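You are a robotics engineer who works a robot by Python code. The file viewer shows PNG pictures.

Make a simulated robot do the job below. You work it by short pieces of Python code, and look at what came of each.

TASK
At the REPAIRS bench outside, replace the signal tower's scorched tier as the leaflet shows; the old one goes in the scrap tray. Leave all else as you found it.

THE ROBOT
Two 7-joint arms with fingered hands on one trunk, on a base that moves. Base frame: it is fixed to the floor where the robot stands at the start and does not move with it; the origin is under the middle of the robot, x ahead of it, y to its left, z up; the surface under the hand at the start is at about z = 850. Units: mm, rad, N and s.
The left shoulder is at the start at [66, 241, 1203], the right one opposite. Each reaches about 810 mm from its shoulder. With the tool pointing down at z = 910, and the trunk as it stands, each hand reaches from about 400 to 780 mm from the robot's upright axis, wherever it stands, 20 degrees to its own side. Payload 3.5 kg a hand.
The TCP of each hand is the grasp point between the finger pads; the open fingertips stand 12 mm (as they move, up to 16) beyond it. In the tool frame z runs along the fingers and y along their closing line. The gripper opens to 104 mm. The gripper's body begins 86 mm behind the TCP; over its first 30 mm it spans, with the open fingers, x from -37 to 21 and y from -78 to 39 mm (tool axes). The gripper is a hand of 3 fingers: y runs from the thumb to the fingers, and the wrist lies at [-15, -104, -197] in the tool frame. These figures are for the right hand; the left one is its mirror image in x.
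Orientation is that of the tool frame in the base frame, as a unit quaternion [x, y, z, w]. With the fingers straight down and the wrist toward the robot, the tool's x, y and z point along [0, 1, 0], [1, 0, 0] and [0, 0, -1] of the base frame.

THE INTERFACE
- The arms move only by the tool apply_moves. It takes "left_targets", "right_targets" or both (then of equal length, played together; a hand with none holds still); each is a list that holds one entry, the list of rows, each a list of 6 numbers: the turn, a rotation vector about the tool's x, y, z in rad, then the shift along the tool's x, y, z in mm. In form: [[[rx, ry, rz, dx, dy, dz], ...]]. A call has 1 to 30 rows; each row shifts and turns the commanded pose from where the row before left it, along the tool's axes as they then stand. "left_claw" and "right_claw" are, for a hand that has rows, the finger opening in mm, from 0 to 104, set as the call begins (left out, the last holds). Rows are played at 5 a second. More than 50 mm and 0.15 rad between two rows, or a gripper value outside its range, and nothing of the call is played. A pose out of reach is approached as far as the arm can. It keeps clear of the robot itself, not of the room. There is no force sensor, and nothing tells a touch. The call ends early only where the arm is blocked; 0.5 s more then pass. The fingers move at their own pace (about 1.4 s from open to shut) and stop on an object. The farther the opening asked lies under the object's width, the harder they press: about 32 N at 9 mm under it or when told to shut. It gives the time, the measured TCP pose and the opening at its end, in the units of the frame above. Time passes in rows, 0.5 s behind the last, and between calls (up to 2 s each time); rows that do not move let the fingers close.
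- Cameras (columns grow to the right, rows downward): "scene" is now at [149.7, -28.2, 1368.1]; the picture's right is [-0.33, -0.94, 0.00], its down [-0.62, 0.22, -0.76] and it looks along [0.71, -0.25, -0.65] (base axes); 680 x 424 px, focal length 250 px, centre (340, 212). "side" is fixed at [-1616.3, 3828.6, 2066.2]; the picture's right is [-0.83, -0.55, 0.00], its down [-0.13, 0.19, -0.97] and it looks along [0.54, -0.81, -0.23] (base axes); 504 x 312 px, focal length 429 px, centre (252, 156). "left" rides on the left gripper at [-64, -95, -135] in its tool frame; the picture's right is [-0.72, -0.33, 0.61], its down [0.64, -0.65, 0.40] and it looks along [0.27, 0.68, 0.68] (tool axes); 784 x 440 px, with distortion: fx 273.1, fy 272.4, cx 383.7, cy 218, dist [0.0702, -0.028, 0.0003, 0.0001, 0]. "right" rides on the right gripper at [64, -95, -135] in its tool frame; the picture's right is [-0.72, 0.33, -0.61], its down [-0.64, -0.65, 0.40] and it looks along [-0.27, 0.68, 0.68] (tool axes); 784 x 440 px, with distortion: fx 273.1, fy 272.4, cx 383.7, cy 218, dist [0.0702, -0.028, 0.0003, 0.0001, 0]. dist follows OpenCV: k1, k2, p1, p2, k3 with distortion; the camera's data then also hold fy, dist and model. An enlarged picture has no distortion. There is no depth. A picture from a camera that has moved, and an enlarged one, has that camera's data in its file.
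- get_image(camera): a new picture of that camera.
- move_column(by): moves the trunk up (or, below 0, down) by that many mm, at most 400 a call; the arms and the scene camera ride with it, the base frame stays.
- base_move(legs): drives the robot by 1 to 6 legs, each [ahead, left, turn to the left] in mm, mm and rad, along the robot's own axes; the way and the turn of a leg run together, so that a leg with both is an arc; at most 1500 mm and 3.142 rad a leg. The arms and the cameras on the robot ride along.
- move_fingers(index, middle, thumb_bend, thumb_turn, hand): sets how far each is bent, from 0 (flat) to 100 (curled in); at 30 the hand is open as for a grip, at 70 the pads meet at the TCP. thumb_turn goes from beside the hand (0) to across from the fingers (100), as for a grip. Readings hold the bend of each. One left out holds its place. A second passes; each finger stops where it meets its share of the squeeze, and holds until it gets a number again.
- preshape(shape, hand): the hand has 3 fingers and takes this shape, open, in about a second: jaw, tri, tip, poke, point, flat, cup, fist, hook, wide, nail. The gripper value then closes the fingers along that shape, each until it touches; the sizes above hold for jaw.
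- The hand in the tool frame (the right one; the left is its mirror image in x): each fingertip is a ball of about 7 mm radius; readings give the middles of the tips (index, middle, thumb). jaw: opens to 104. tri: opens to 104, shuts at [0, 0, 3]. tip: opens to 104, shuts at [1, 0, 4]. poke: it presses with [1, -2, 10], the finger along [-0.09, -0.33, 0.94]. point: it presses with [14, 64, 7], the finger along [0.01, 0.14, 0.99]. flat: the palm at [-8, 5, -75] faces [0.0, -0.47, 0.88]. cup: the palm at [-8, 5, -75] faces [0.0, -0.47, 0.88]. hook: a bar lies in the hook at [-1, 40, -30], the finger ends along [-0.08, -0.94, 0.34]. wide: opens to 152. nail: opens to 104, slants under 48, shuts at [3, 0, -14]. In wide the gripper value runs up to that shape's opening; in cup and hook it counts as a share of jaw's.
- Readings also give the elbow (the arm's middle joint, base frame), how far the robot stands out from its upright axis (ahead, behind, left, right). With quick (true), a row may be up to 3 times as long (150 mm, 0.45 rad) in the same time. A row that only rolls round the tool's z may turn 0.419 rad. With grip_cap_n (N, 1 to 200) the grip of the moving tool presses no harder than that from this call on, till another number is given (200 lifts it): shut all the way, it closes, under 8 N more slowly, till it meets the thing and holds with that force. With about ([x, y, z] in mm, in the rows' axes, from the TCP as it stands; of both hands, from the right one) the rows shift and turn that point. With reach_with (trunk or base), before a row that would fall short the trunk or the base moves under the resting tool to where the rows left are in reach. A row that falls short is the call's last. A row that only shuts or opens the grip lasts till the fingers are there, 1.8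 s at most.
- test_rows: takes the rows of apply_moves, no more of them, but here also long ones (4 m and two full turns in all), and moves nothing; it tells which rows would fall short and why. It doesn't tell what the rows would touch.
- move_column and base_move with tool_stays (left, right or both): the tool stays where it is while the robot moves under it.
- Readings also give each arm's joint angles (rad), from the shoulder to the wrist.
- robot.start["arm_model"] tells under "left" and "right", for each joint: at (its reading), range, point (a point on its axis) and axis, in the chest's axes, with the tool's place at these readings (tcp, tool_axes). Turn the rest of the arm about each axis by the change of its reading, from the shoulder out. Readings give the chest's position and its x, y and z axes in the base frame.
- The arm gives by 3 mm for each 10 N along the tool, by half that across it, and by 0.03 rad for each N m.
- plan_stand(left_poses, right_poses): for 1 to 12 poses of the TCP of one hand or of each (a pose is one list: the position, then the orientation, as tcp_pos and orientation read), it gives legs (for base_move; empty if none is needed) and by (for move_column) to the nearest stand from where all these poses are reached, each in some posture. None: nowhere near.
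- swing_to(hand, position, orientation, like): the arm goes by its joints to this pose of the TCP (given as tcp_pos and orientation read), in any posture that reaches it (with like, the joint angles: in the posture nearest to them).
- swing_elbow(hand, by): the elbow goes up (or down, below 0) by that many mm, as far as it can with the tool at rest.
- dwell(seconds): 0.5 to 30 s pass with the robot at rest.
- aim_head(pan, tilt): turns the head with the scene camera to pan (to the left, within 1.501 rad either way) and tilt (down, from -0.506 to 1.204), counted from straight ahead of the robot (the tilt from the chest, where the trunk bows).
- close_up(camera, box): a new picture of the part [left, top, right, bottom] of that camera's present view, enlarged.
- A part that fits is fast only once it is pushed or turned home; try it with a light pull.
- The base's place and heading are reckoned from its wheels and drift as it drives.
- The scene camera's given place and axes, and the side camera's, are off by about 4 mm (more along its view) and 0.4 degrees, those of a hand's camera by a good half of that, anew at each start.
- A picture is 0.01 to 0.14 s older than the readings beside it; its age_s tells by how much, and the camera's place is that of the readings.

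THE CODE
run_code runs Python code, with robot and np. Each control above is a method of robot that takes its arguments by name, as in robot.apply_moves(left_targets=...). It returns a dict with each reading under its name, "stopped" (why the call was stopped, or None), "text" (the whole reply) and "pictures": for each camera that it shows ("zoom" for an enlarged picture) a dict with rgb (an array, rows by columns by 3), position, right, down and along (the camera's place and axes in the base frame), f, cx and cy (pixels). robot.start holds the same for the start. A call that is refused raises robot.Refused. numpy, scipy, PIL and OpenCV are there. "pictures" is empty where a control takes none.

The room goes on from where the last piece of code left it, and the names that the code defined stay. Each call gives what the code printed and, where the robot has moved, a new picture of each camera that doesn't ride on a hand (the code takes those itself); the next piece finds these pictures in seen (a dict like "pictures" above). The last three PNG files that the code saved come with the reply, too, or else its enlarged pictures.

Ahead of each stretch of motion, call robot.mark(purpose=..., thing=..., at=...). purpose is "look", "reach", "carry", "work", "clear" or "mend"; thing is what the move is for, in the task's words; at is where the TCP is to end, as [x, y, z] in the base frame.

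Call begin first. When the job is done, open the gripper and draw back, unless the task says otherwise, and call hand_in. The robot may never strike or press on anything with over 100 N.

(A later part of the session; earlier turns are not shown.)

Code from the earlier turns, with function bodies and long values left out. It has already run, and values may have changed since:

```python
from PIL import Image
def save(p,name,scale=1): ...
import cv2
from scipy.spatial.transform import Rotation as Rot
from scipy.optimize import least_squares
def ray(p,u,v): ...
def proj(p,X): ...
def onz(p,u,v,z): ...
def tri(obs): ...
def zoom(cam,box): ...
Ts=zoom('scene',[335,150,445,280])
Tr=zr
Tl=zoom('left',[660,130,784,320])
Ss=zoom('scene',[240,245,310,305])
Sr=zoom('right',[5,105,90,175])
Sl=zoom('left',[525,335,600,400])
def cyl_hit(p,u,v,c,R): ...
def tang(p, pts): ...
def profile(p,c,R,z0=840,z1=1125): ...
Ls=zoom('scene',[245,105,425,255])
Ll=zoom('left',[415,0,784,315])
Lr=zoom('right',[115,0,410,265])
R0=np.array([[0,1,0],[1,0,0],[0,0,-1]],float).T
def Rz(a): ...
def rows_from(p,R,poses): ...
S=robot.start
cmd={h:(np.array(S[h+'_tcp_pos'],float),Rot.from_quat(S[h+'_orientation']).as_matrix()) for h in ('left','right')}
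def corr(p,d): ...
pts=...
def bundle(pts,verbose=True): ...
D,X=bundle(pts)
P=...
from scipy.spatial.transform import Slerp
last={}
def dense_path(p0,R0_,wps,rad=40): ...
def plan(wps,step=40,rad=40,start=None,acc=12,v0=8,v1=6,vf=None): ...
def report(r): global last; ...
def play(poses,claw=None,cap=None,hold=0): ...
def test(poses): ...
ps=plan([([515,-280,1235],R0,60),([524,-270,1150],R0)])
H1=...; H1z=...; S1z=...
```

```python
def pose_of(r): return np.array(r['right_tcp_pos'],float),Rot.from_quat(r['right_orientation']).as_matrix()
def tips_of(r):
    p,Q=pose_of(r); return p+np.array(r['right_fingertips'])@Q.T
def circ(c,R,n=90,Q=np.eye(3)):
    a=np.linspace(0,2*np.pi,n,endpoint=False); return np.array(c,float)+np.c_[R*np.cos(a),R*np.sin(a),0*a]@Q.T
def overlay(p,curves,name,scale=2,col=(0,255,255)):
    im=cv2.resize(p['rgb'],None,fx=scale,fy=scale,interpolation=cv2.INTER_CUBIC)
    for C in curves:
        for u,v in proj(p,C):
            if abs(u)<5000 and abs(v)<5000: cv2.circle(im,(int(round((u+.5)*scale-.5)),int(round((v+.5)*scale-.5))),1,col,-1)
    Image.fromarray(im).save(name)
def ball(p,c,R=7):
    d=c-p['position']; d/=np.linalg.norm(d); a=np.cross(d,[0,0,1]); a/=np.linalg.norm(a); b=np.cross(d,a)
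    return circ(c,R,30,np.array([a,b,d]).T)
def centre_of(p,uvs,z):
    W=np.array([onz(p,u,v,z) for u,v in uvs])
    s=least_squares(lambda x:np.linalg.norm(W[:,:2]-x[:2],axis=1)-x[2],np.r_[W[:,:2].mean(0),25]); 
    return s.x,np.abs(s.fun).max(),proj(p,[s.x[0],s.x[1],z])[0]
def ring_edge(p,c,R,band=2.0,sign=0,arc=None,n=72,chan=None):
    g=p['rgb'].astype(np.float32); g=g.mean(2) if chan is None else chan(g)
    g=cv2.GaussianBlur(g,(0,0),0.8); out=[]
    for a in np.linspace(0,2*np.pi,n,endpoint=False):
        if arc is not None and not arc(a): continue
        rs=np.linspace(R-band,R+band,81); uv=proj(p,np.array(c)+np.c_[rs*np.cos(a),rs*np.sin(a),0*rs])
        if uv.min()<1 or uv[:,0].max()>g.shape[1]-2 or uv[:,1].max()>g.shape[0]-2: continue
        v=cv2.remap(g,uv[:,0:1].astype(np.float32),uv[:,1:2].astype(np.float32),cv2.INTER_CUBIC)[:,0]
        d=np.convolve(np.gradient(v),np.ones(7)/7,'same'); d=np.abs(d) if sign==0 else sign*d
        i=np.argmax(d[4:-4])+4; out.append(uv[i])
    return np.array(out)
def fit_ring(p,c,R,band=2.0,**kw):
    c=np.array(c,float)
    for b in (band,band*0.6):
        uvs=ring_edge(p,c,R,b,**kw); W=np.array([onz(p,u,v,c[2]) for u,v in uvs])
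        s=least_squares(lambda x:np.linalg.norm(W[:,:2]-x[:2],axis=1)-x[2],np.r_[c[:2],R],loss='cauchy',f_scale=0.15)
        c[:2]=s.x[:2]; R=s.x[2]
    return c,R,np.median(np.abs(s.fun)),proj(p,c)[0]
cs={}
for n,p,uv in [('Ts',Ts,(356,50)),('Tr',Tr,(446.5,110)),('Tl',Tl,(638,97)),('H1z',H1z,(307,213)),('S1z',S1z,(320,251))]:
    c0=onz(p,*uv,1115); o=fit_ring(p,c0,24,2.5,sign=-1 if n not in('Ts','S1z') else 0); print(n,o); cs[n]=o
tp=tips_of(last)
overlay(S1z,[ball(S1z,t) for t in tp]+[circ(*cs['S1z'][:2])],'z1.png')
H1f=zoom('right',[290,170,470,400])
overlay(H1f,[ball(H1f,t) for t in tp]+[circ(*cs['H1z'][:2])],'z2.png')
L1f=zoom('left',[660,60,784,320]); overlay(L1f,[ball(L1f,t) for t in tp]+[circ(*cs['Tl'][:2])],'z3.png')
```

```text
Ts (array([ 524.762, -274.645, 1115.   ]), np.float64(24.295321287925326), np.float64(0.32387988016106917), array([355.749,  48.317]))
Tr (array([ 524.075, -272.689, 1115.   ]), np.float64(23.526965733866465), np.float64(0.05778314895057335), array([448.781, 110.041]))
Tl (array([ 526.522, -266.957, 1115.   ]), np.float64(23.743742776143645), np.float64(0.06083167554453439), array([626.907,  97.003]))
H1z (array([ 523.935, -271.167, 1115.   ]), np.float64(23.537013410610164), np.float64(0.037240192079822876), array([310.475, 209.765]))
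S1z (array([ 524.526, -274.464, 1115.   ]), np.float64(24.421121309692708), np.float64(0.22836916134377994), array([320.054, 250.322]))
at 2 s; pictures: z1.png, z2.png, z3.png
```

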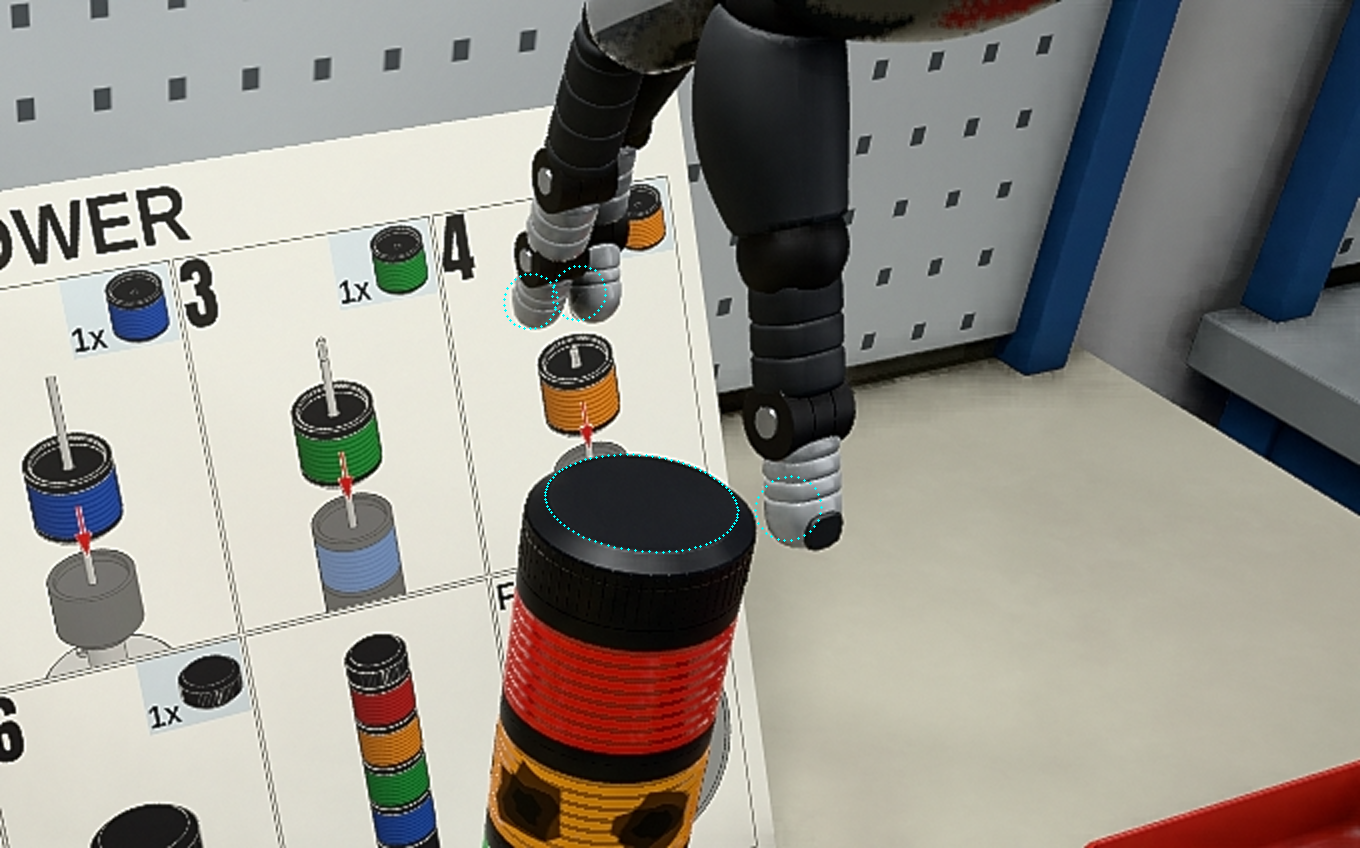

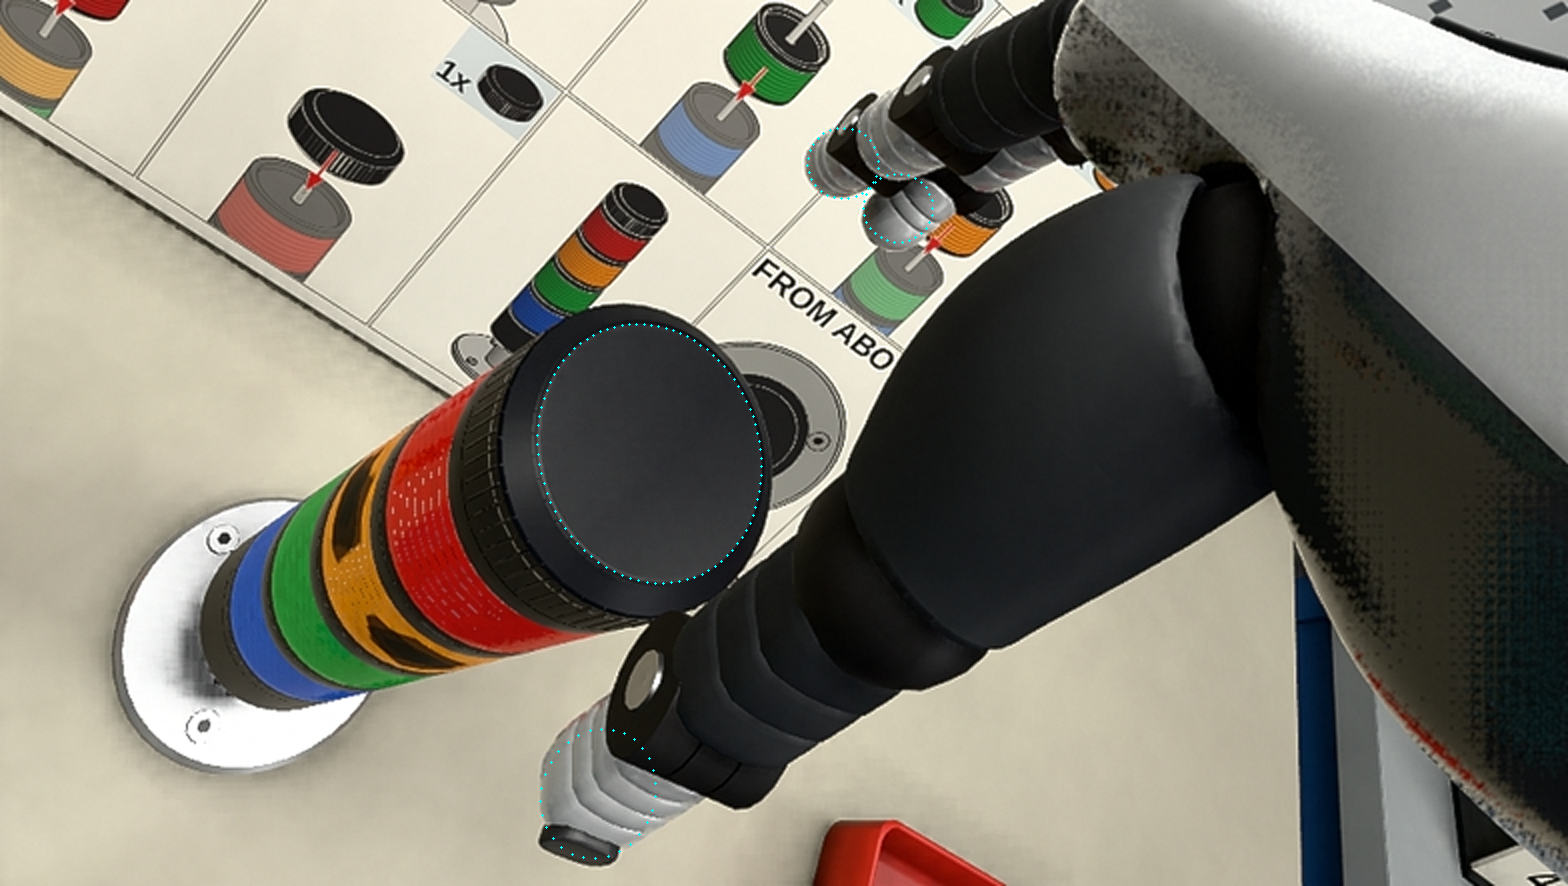

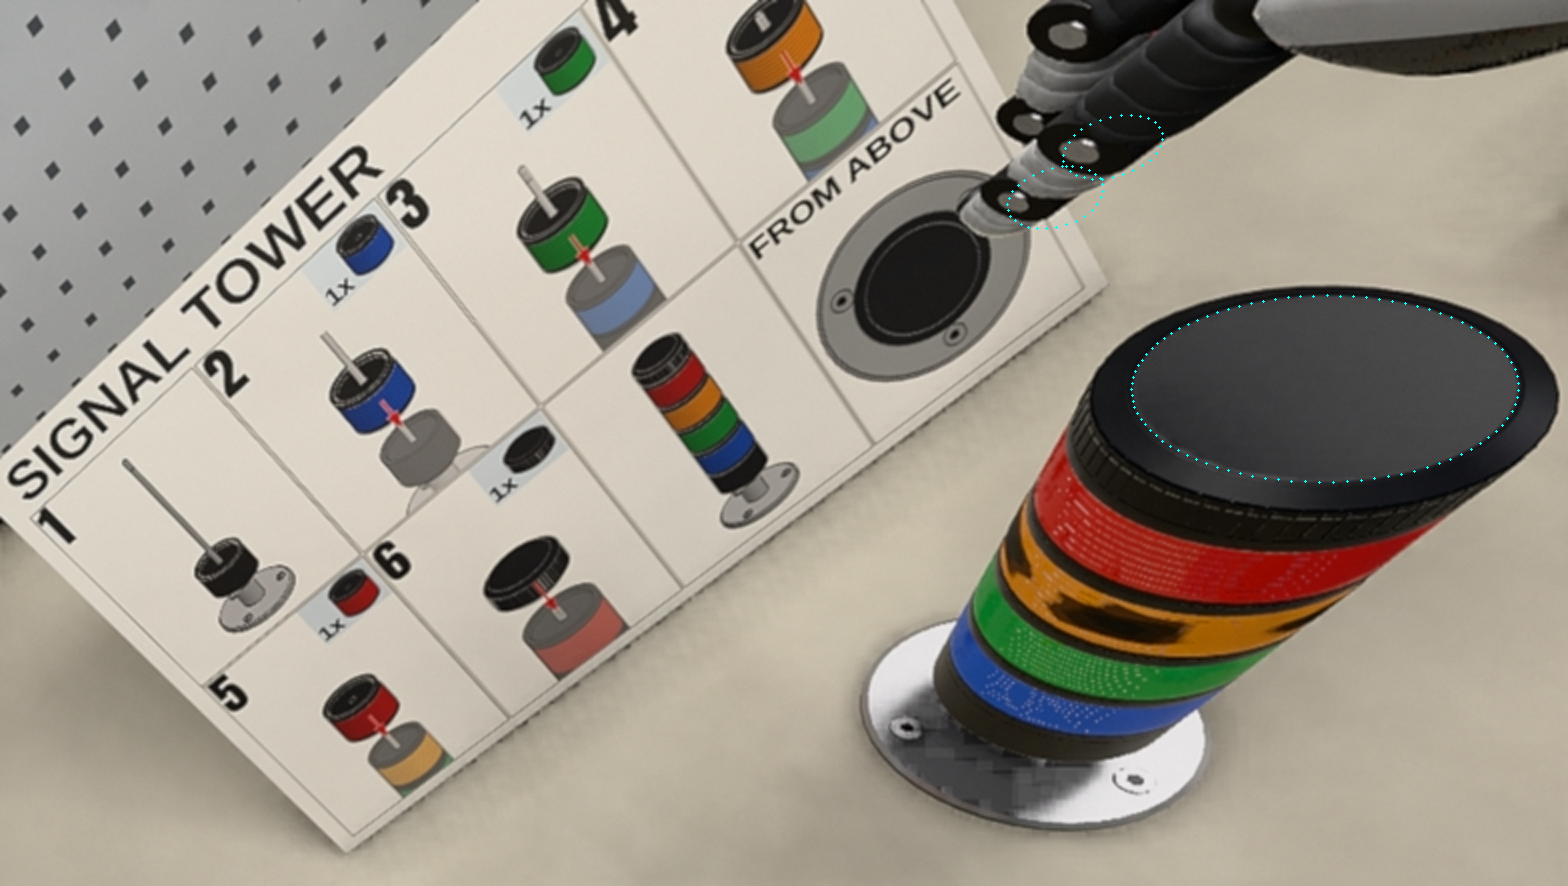

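```python
pts['cap']=[('s',Ts,355.75,48.3),('r',Tr,448.78,110.04),('l',Tl,626.9,97.0),('r',H1z,310.475,209.765)]
pts['sn'].append(('r',H1z,43/2,776/2)); pts['sl'].append(('r',H1z,68/2,537/2))
pts['c3'].append(('r',H1z,762/2,165/2)); pts['c'].append(('r',H1z,547/2,2/2))
pts['hole'].append(('r',H1,24/1.5,272/1.5)); pts['BL'].append(('r',H1,192/1.5,251/1.5))
pts.pop('iTR',None)
known=[(tp[0],'s',S1z,538/2,302/2,0.8),(tp[1],'s',S1z,595/2,296/2,0.8),(tp[0],'r',H1f,842/2,163/2,0.8),(tp[1],'r',H1f,898/2,215/2,0.8),(tp[0],'l',L1f,1002/2,207/2,1.5)]
def bundle(pts,known=[],verbose=True):
    names=list(pts); X0=np.array([tri([(o[1],o[2],o[3]) for o in pts[n]])[0] for n in names])
    sig={'s':np.array([2.5,2.5,4,.005,.005,.005]),'l':np.array([1.5,1.5,2.3,.003,.003,.003]),'r':np.array([1.5,1.5,2.3,.003,.003,.003])}
    keys=[]
    def key(c,p): return (c,)+tuple(np.round(p['position'],1)) 
    for n in names:
        for c,p,u,v in pts[n]:
            if key(c,p) not in keys: keys.append(key(c,p))
    K=len(keys); ns=np.array([.3,.3,.3,.001,.001,.001])
    def f(x,lab=None):
        D=dict(zip('slr',x[:18].reshape(3,6))); E=x[18:18+6*K].reshape(K,6); X=x[18+6*K:].reshape(-1,3); r=[]
        for k in 'slr': r+=list(D[k]/sig[k])
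        r+=list((E/ns).ravel())
        for n,Y in zip(names,X):
            for c,p,u,v in pts[n]:
                e=(proj(corr(p,D[c]+E[keys.index(key(c,p))]),Y)[0]-[u,v])/0.8; r+=list(e)
                if lab is not None and np.abs(e).max()>1.5: print(n,c,e)
        for Y,c,p,u,v,s in known:
            e=(proj(corr(p,D[c]),Y)[0]-[u,v])/p['f']*((Y-p['position'])@p['along'])/s; r+=list(e)
            if lab is not None: print('known',c,e*s)
        i=names.index
        r.append((X[i('BL')][2]-X[i('BR')][2])/0.5); r.append((X[i('TL')][2]-X[i('TR')][2])/0.5); r.append((X[i('sn')][2]-X[i('sl')][2])/0.3)
        return np.array(r)
    s=least_squares(f,np.r_[np.zeros(18+6*K),X0.ravel()],x_scale=np.r_[np.tile([1,1,1,.002,.002,.002],3+K),np.ones(X0.size)],loss='soft_l1')
    f(s.x,1)
    D=dict(zip('slr',s.x[:18].reshape(3,6))); X=dict(zip(names,s.x[18+6*K:].reshape(-1,3)))
    if verbose:
        print('cost',s.cost,len(s.fun))
        for k in D: print(k,np.round(D[k],4))
        for n in X: print(n,np.round(X[n],1))
    return D,X
D,X=bundle(pts,known)
for k,p in zip('srlr',(Ts,Tr,Tl,H1f)): print(profile(corr(p,D[k]),X['cap'][:2],29.5))
p=corr(H1z,D['r'])
cc=X['cap']
print(fit_ring(p,cc,23.7,1.5))
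for R in (29.5,30,30.5):
  print(R,[ (cyl_hit(p,u/2,v/2,cc[:2],R)).round(1) for u,v in [(424,470),(413,478),(381,486),(372,490),(357,492)]])
```

```text
iTL l [-0.11   1.833]
c r [2.796 0.748]
c r [-21.675 -20.169]
known s [0.53  0.079]
known s [-1.679 -0.481]
known r [-0.01   0.969]
known r [-0.414 -0.748]
known l [ 2.607 -0.743]
cost 61.59722136185802 135
s [-1.26  -0.177  4.223  0.002 -0.    -0.004]
l [ 3.043  0.326 -4.763  0.     0.001 -0.001]
r [ 0.563 -0.918 -5.244  0.    -0.003  0.002]
TL [ 765.5  -12.3 1116.2]
TR [ 790.3 -431.  1116.3]
BL [612.8 -21.8 857.5]
BR [ 640.4 -438.7  857.5]
iTL [ 747.5  -22.3 1090.4]
c [ 696.3 -228.5  975.8]
c3 [ 702.8 -327.1  975.1]
c1 [ 687.7 -126.9  977.7]
hole [521.2   2.2 894.4]
sn [ 487.2 -270.8  860.5]
sl [ 536.4 -238.6  860.5]
cap [ 521.6 -269.4 1118.2]
[ 934.5  967.5  976.5 1009.5 1018.5 1051.5 1060.  1093.5]
[ 935.   967.5  977.  1009.5 1018.5 1030.  1040.  1052.  1060.  1093.5]
[ 935.5  968.   977.5 1009.5 1018.5 1027.5 1042.  1052.5 1060.5 1094. ]
[ 932.5  966.   975.  1008.5 1016.5 1051.5 1059.  1093. ]
(array([ 521.401, -269.186, 1118.218]), np.float64(23.63769727176996), np.float64(0.0657784009079947), array([310.591, 209.521]))
29.5 [array([ 500.1, -249.1, 1114.9]), array([ 499.9, -249.3, 1111.3]), array([ 500.6, -248.6, 1101.3]), array([ 500.7, -248.5, 1098.2]), array([ 501.2, -248. , 1093.1])]
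30 [array([ 499.7, -248.9, 1116. ]), array([ 499.5, -249.1, 1112.4]), array([ 500.2, -248.3, 1102.4]), array([ 500.3, -248.3, 1099.3]), array([ 500.8, -247.7, 1094.3])]
30.5 [array([ 499.2, -248.6, 1117. ]), array([ 499.1, -248.8, 1113.4]), array([ 499.8, -248.1, 1103.5]), array([ 499.8, -248. , 1100.4]), array([ 500.3, -247.5, 1095.5])]
at 2 s; pictures: none, as the robot has not moved
```

```python
pts['c']=pts['c'][:3]+[('r',H1f,566/2,93/2)]
pts['c3'].append(('r',H1f,768/2,248/2))
D,X=bundle(pts,known)
for k,p in zip('srlr',(Ts,Tr,Tl,H1f)): print(profile(corr(p,D[k]),X['cap'][:2],29.5))
p=corr(H1z,D['r']); cc=X['cap']
print(30,[ (cyl_hit(p,u/2,v/2,cc[:2],30)).round(1) for u,v in [(424,470),(413,478),(381,486),(372,490),(357,492)]])
pp,QQ=pose_of(last); print('cap in tool',QQ.T@(cc-pp))
Cz=zoom('scene',[372,152,416,196]); save(Cz,'z1.png',2)
```

```text
iTL l [-0.146  1.913]
known s [0.572 0.062]
known s [-1.635 -0.497]
known r [-0.036  0.972]
known r [-0.45  -0.754]
known l [ 2.549 -0.782]
cost 19.13952051329671 137
s [-1.116 -0.266  4.028  0.002 -0.001 -0.005]
l [ 3.094  0.359 -4.917 -0.     0.001 -0.   ]
r [ 0.517 -0.947 -5.418  0.    -0.003  0.002]
TL [ 765.7  -12.1 1116. ]
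TR [ 790.7 -431.1 1116.1]
BL [613.  -21.6 857.2]
BR [ 640.6 -438.8  857.1]
iTL [ 747.5  -22.1 1090.3]
c [ 694.4 -226.8  977.1]
c3 [ 703.1 -327.4  974.6]
c1 [ 687.7 -126.8  977.5]
hole [521.1   2.3 894.1]
sn [ 487.2 -270.8  860.2]
sl [ 536.5 -238.6  860.2]
cap [ 521.5 -269.4 1118.2]
[ 934.5  967.5  976.5 1009.5 1018.5 1051.5 1060.  1093.5]
[ 935.   967.5  977.  1009.5 1018.5 1030.5 1040.5 1052.  1060.5 1093.5]
[ 935.5  968.   977.5 1009.5 1018.5 1027.5 1041.5 1052.5 1060.5 1094. ]
[ 932.5  966.   975.  1008.5 1016.5 1051.5 1059.  1093. ]
30 [array([ 499.6, -248.8, 1116. ]), array([ 499.4, -249. , 1112.4]), array([ 500.1, -248.3, 1102.4]), array([ 500.2, -248.2, 1099.3]), array([ 500.7, -247.7, 1094.3])]
cap in tool [ 3.181 -1.752 30.759]
at 2 s; pictures: z1.png
```

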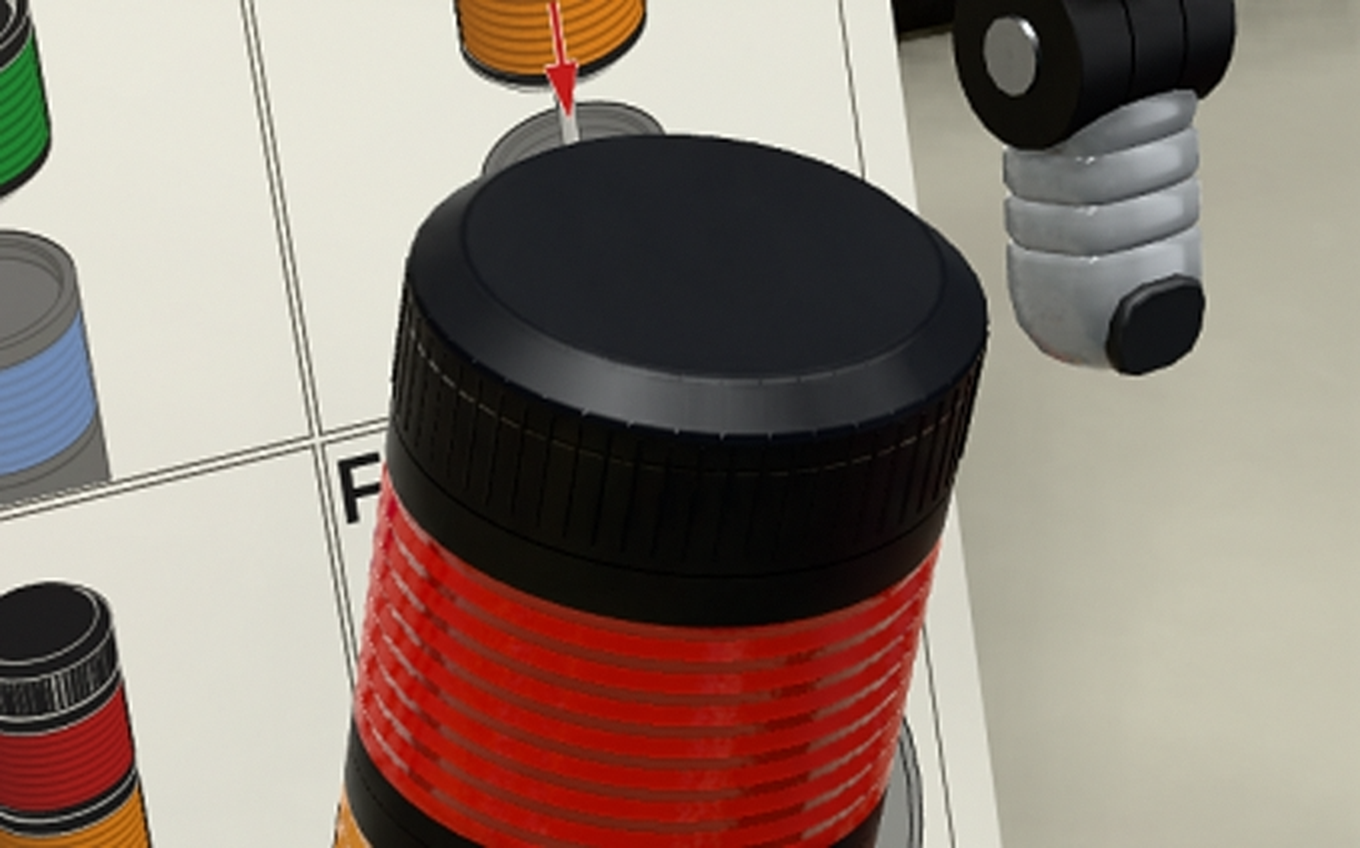

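```python
def sync(): cmd['right']=(np.array(last['right_tcp_pos'],float),cmd['right'][1])
sync()
robot.mark(purpose='reach',thing='tower cap',at=[522.5,-268.5,1113])
r=play(plan([([522.5,-268.5,1113],R0)],step=14),claw=78)
H2=zoom('right',[290,170,470,400]); C2=zoom('scene',[365,140,425,200])
tp=tips_of(last); print(tp)
p=corr(H2,D['r']); o=fit_ring(p,X['cap'],23.7,2); print(o)
overlay(p,[ball(p,t) for t in tp]+[circ(*o[:2])],'z1.png'); p=corr(C2,D['s']); overlay(p,[ball(p,t) for t in tp]+[circ(X['cap'],23.7)],'z2.png')
```

```text
t 3.3 stop None tcp [ 523.8 -270.  1114.1] err [ 1.3 -1.5  1.1] roterr(base) [-0.001  0.001  0.003] w 78.4
  tips [[5.7, 44.9, 3.6], [-11.3, 46.0, 3.6], [0.5, -44.8, 2.5]] bend [40.0, 40.0, 40.0, 99.0] q [-0.414, 2.347, 0.595, 1.953, 1.587, -0.834, 1.019] elbow [201.3, -442.8, 1380.2] base [-3.7, 2.0, -0.002] chest [46.2, 0.1, 1205.7]
[[ 568.679 -264.178 1110.428]
 [ 569.827 -281.175 1110.451]
 [ 478.995 -269.63  1111.663]]
(array([ 522.029, -268.914, 1118.239]), np.float64(22.952954553323615), np.float64(0.45613543557350233), array([388.625, 203.145]))
at 3 s; pictures: scene, side, z1.png, z2.png
```

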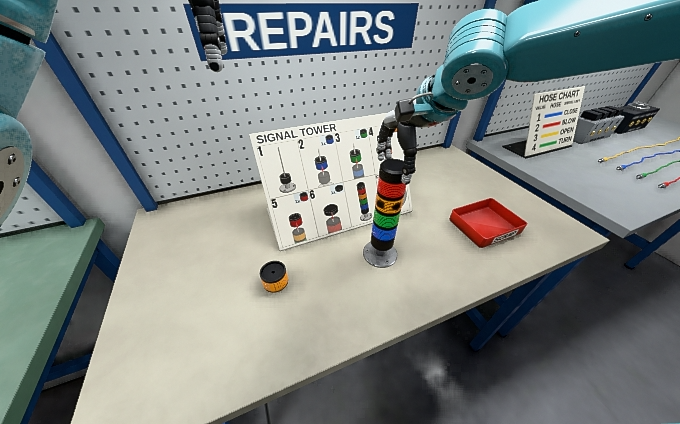

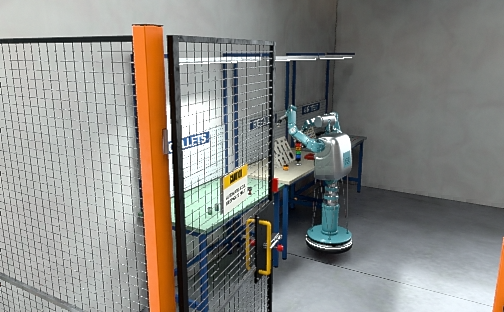

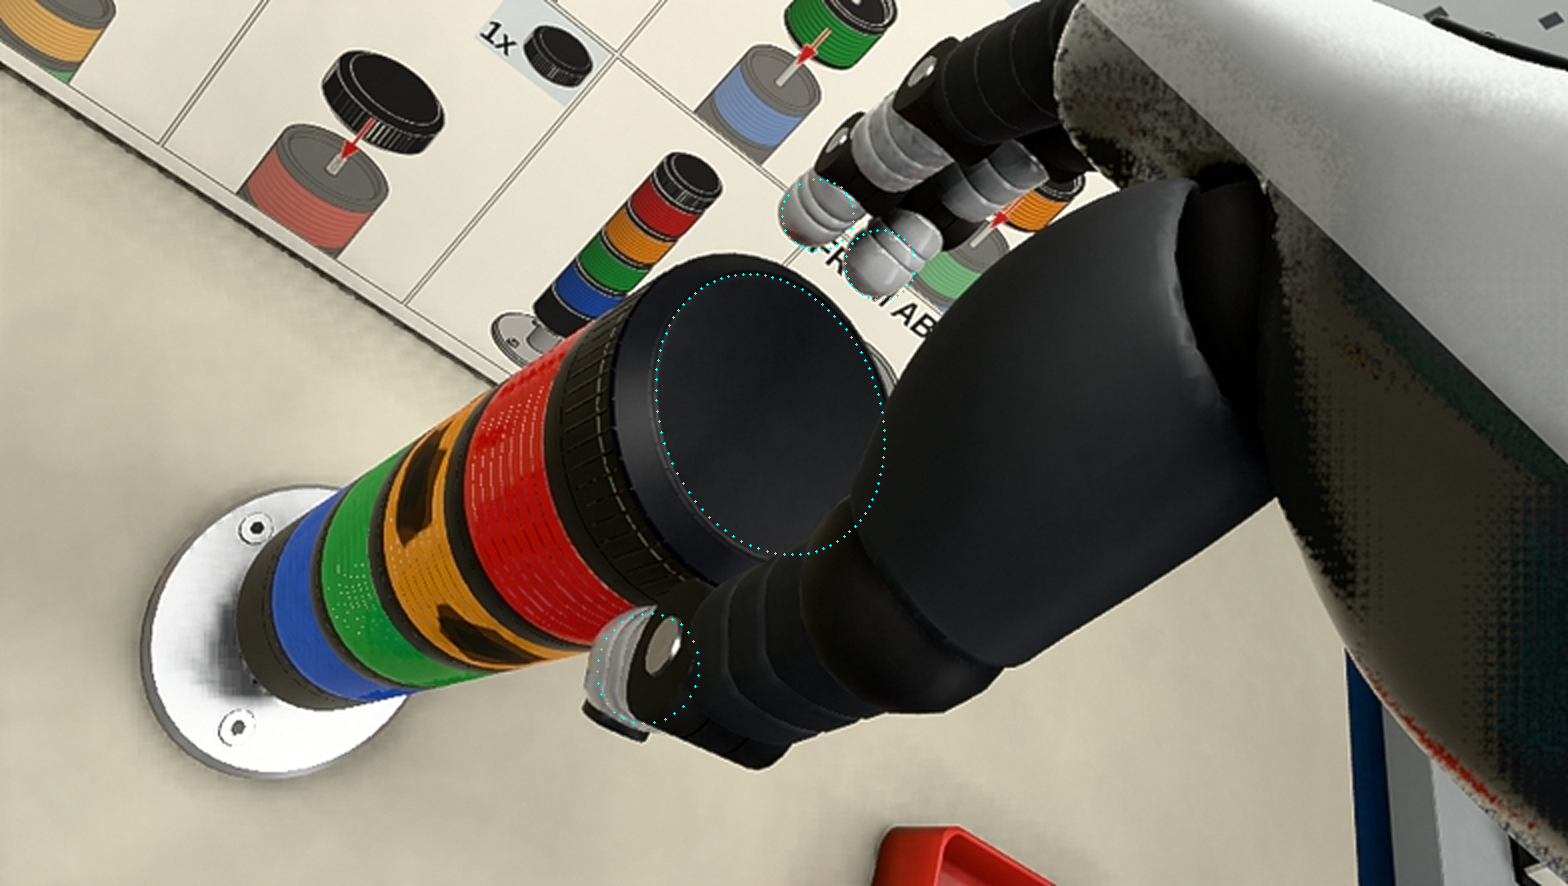

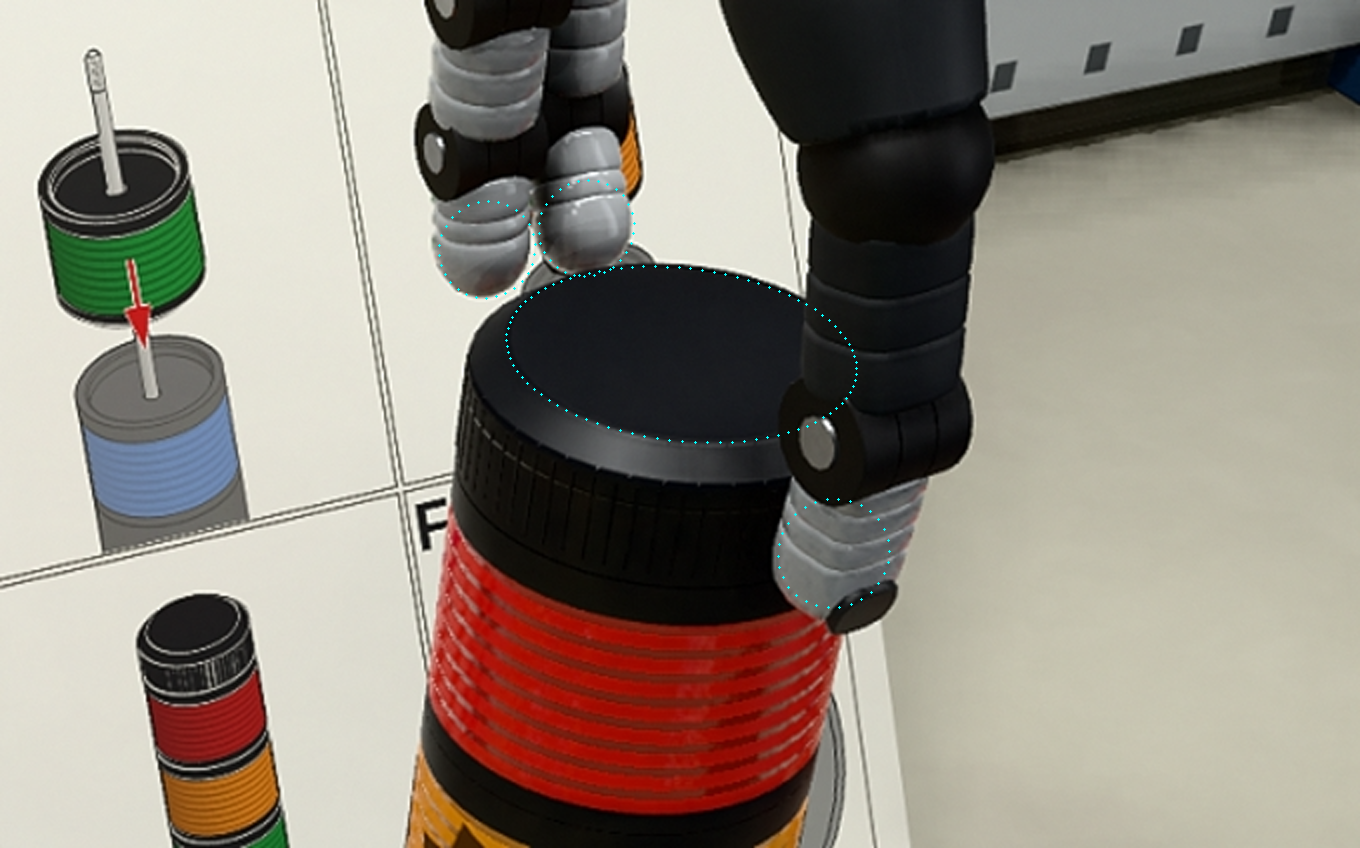

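```python
def rel(d,n=1,Q=None):
    p,R=cmd['right']; return [(p+np.array(d,float)*(i+1)/n,R if Q is None else Q) for i in range(n)]
robot.mark(purpose='reach',thing='tower cap',at=[522.5,-268.5,1109])
r=play(rel([-1,1.2,-5],2))
robot.mark(purpose='work',thing='tower cap',at=[522.5,-268.5,1109])
r=play([],claw=0,cap=32,hold=1)
G_cap=dict(r=r,cmd=cmd['right'],H=zoom('right',[290,170,470,400]),C=zoom('scene',[365,140,425,200]))
print(tips_of(r))
robot.mark(purpose='work',thing='tower cap',at=[522.5,-268.5,1115])
r=play(rel([0,0,6],3))
C3=zoom('scene',[365,140,425,200]); H3=zoom('right',[290,170,470,400])
save(G_cap['C'],'z1.png',2); save(C3,'z2.png',2); save(H3,'z3.png',2)
```

```text
t 4.1 stop None tcp [ 522.7 -266.7 1108.1] err [1.2 0.6 0.1] roterr(base) [-0.001  0.001  0.003] w 79.5
  tips [[5.9, 45.8, 3.8], [-11.3, 46.0, 3.6], [0.6, -46.2, 3.1]] bend [40.0, 40.0, 39.0, 99.0] q [-0.422, 2.349, 0.588, 1.967, 1.564, -0.824, 1.045] elbow [204.3, -445.0, 1378.8] base [-3.7, 2.0, -0.002] chest [46.1, 0.2, 1205.7]
t 6.2 stop None tcp [ 523.6 -266.3 1107.5] err [ 2.1  1.  -0.5] roterr(base) [-0.001  0.001  0.003] w 43.4
  tips [[5.6, 29.8, 4.1], [-10.8, 30.8, 4.0], [1.0, -32.6, 3.2]] bend [52.0, 52.0, 55.0, 100.0] q [-0.422, 2.351, 0.588, 1.967, 1.562, -0.822, 1.045] elbow [204.3, -445.0, 1378.8] base [-3.7, 2.0, -0.002] chest [46.1, 0.3, 1205.7]
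[[ 553.378 -260.622 1103.35 ]
 [ 554.425 -277.019 1103.472]
 [ 490.993 -265.397 1104.345]]
t 7.1 stop None tcp [ 522.7 -267.3 1108.4] err [ 1.2  0.  -5.6] roterr(base) [0.    0.006 0.   ] w 41.6
  tips [[5.6, 29.8, 4.1], [-11.6, 30.0, 4.2], [1.0, -32.6, 3.2]] bend [52.0, 52.0, 55.0, 100.0] q [-0.419, 2.351, 0.59, 1.963, 1.574, -0.827, 1.038] elbow [203.1, -446.3, 1381.2] base [-3.7, 2.0, -0.002] chest [47.7, -0.6, 1204.9]
at 7 s; pictures: scene, side, z1.png, z2.png, z3.png
```

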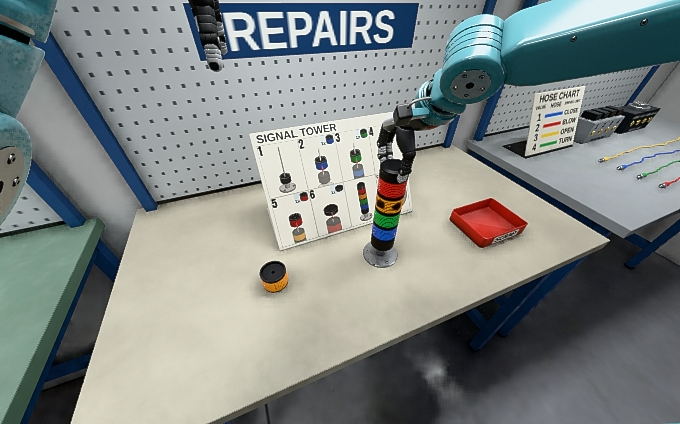

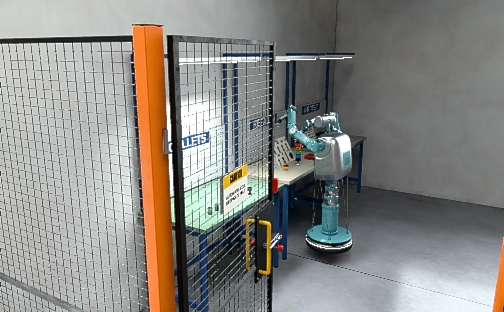

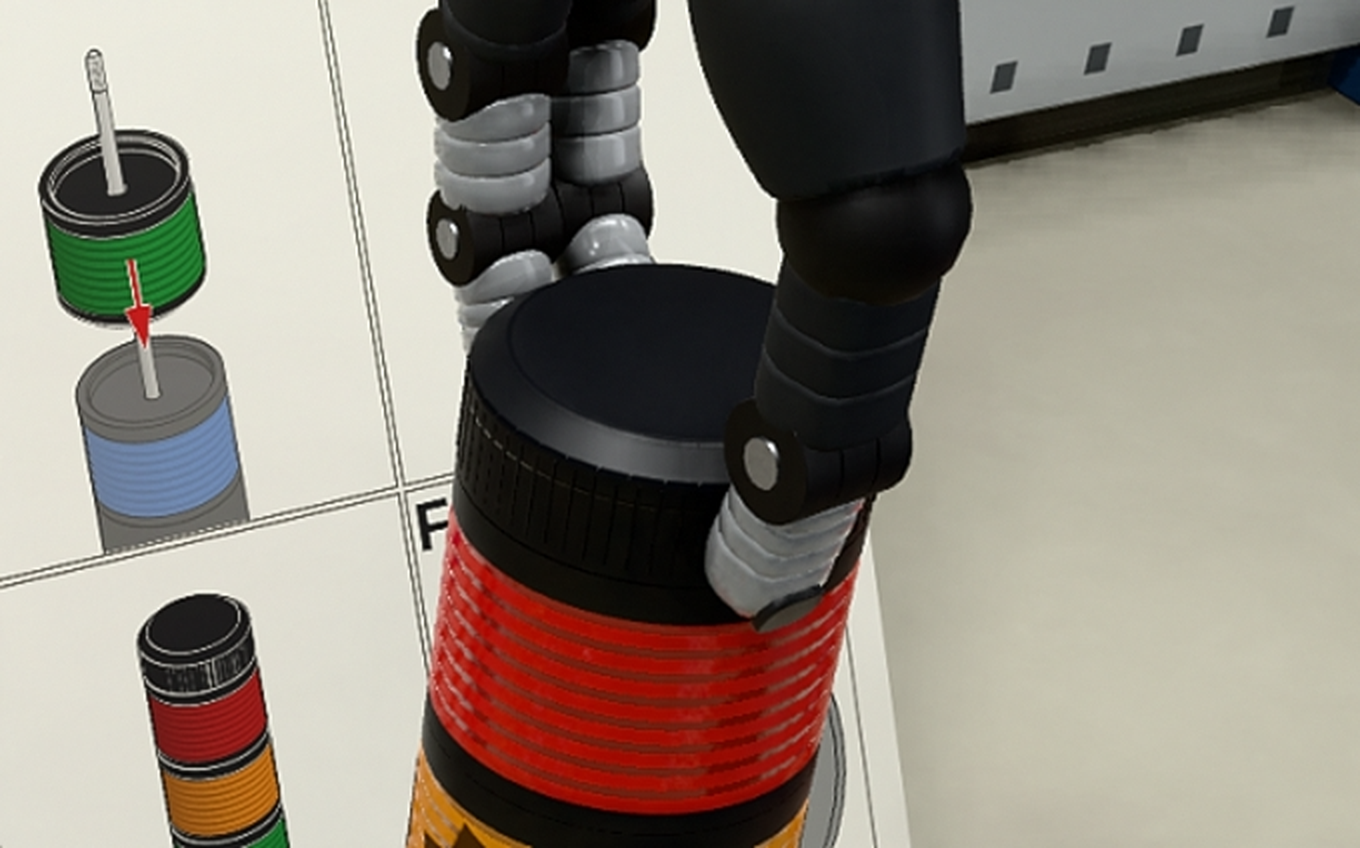

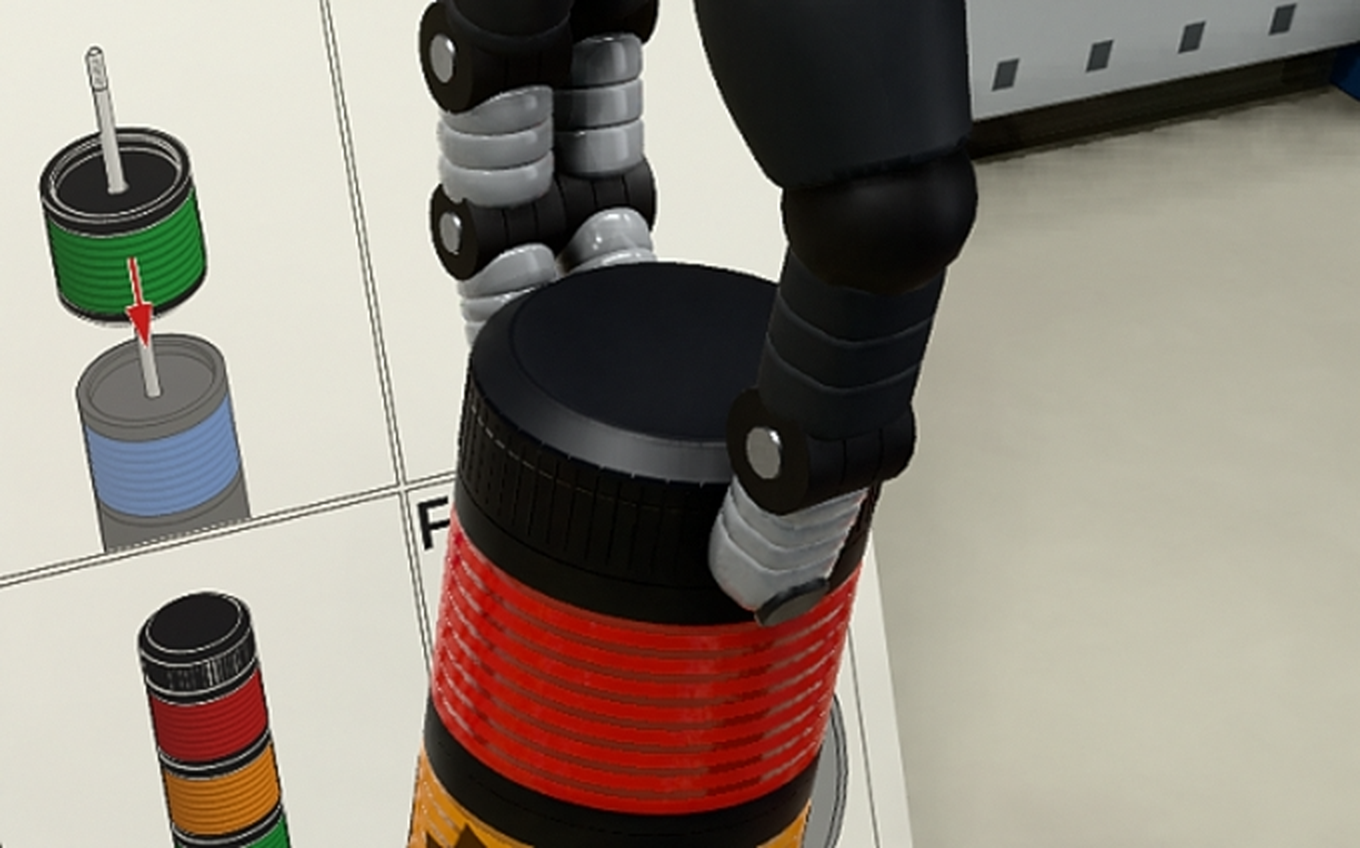

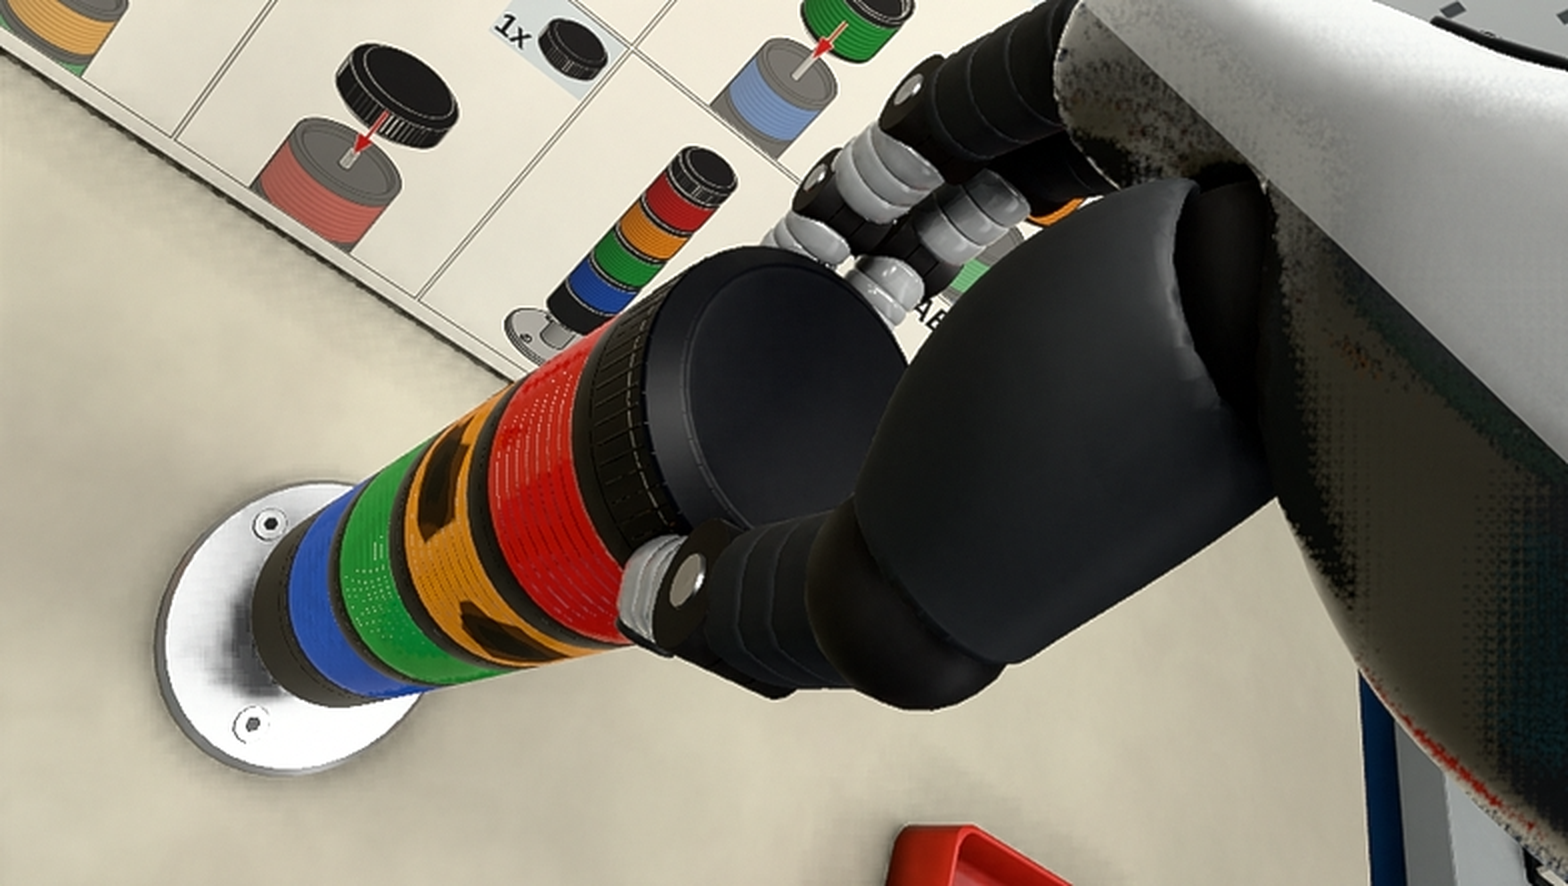

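```python
tp=tips_of(last); print(tp)
p=corr(C3,D['s']); overlay(p,[ball(p,t) for t in tp]+[circ(X['cap'],23.7),circ(X['cap']-[0,0,18.7],29.5)],'z1.png')
L3=zoom('left',[720,110,784,220]); p=corr(L3,D['l']); overlay(p,[ball(p,t) for t in tp]+[circ(X['cap'],23.7)],'z2.png')
p=corr(zoom('right',[320,210,420,330]),D['r']); overlay(p,[ball(p,t) for t in tp]+[circ(X['cap'],23.7)],'z3.png')
print(last['text'])
```

```text
[[ 552.476 -261.7   1104.131]
 [ 552.676 -278.9   1104.03 ]
 [ 490.082 -266.3   1105.384]]
time_s: 7.1
left_tcp_pos: [562.5, -0.6, 1306.6]
left_orientation: [0.707, 0.707, -0.001, -0.001]
left_width: 103.9
left_shape: jaw
left_bend: [30.0, 30.0, 30.0, 97.0]
left_fingertips: [[-6.2, 57.6, 2.6], [10.6, 59.1, 4.0], [-0.6, -59.2, 2.6]]
left_joint angles: [1.955, -0.195, -0.6, 0.932, 0.534, -2.009, 0.668]
left_elbow: [344.6, 165.6, 1298.5]
right_tcp_pos: [522.7, -267.3, 1108.4]
right_orientation: [0.707, 0.707, -0.002, -0.002]
right_width: 41.6
right_shape: jaw
right_bend: [52.0, 52.0, 55.0, 100.0]
right_fingertips: [[5.6, 29.8, 4.1], [-11.6, 30.0, 4.2], [1.0, -32.6, 3.2]]
right_joint angles: [-0.419, 2.351, 0.59, 1.963, 1.574, -0.827, 1.038]
right_elbow: [203.1, -446.3, 1381.2]
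right joints allow a turn about the tool's z of: [1.396, -2.094]
trunk travel left (down, up): [-300.0, 454.0]
robot x, y, heading: [-3.7, 2.0, -0.002]
stands out: [639.0, 240.0, 302.0, 522.0]
chest position: [47.7, -0.6, 1204.9]
chest axes: [[0.9916, 0.0001, -0.129], [-0.0001, 1.0, 0.0002], [0.129, -0.0002, 0.9916]]
head pan, tilt: [-0.337, 0.714]
at 7 s; pictures: z1.png, z2.png, z3.png
```

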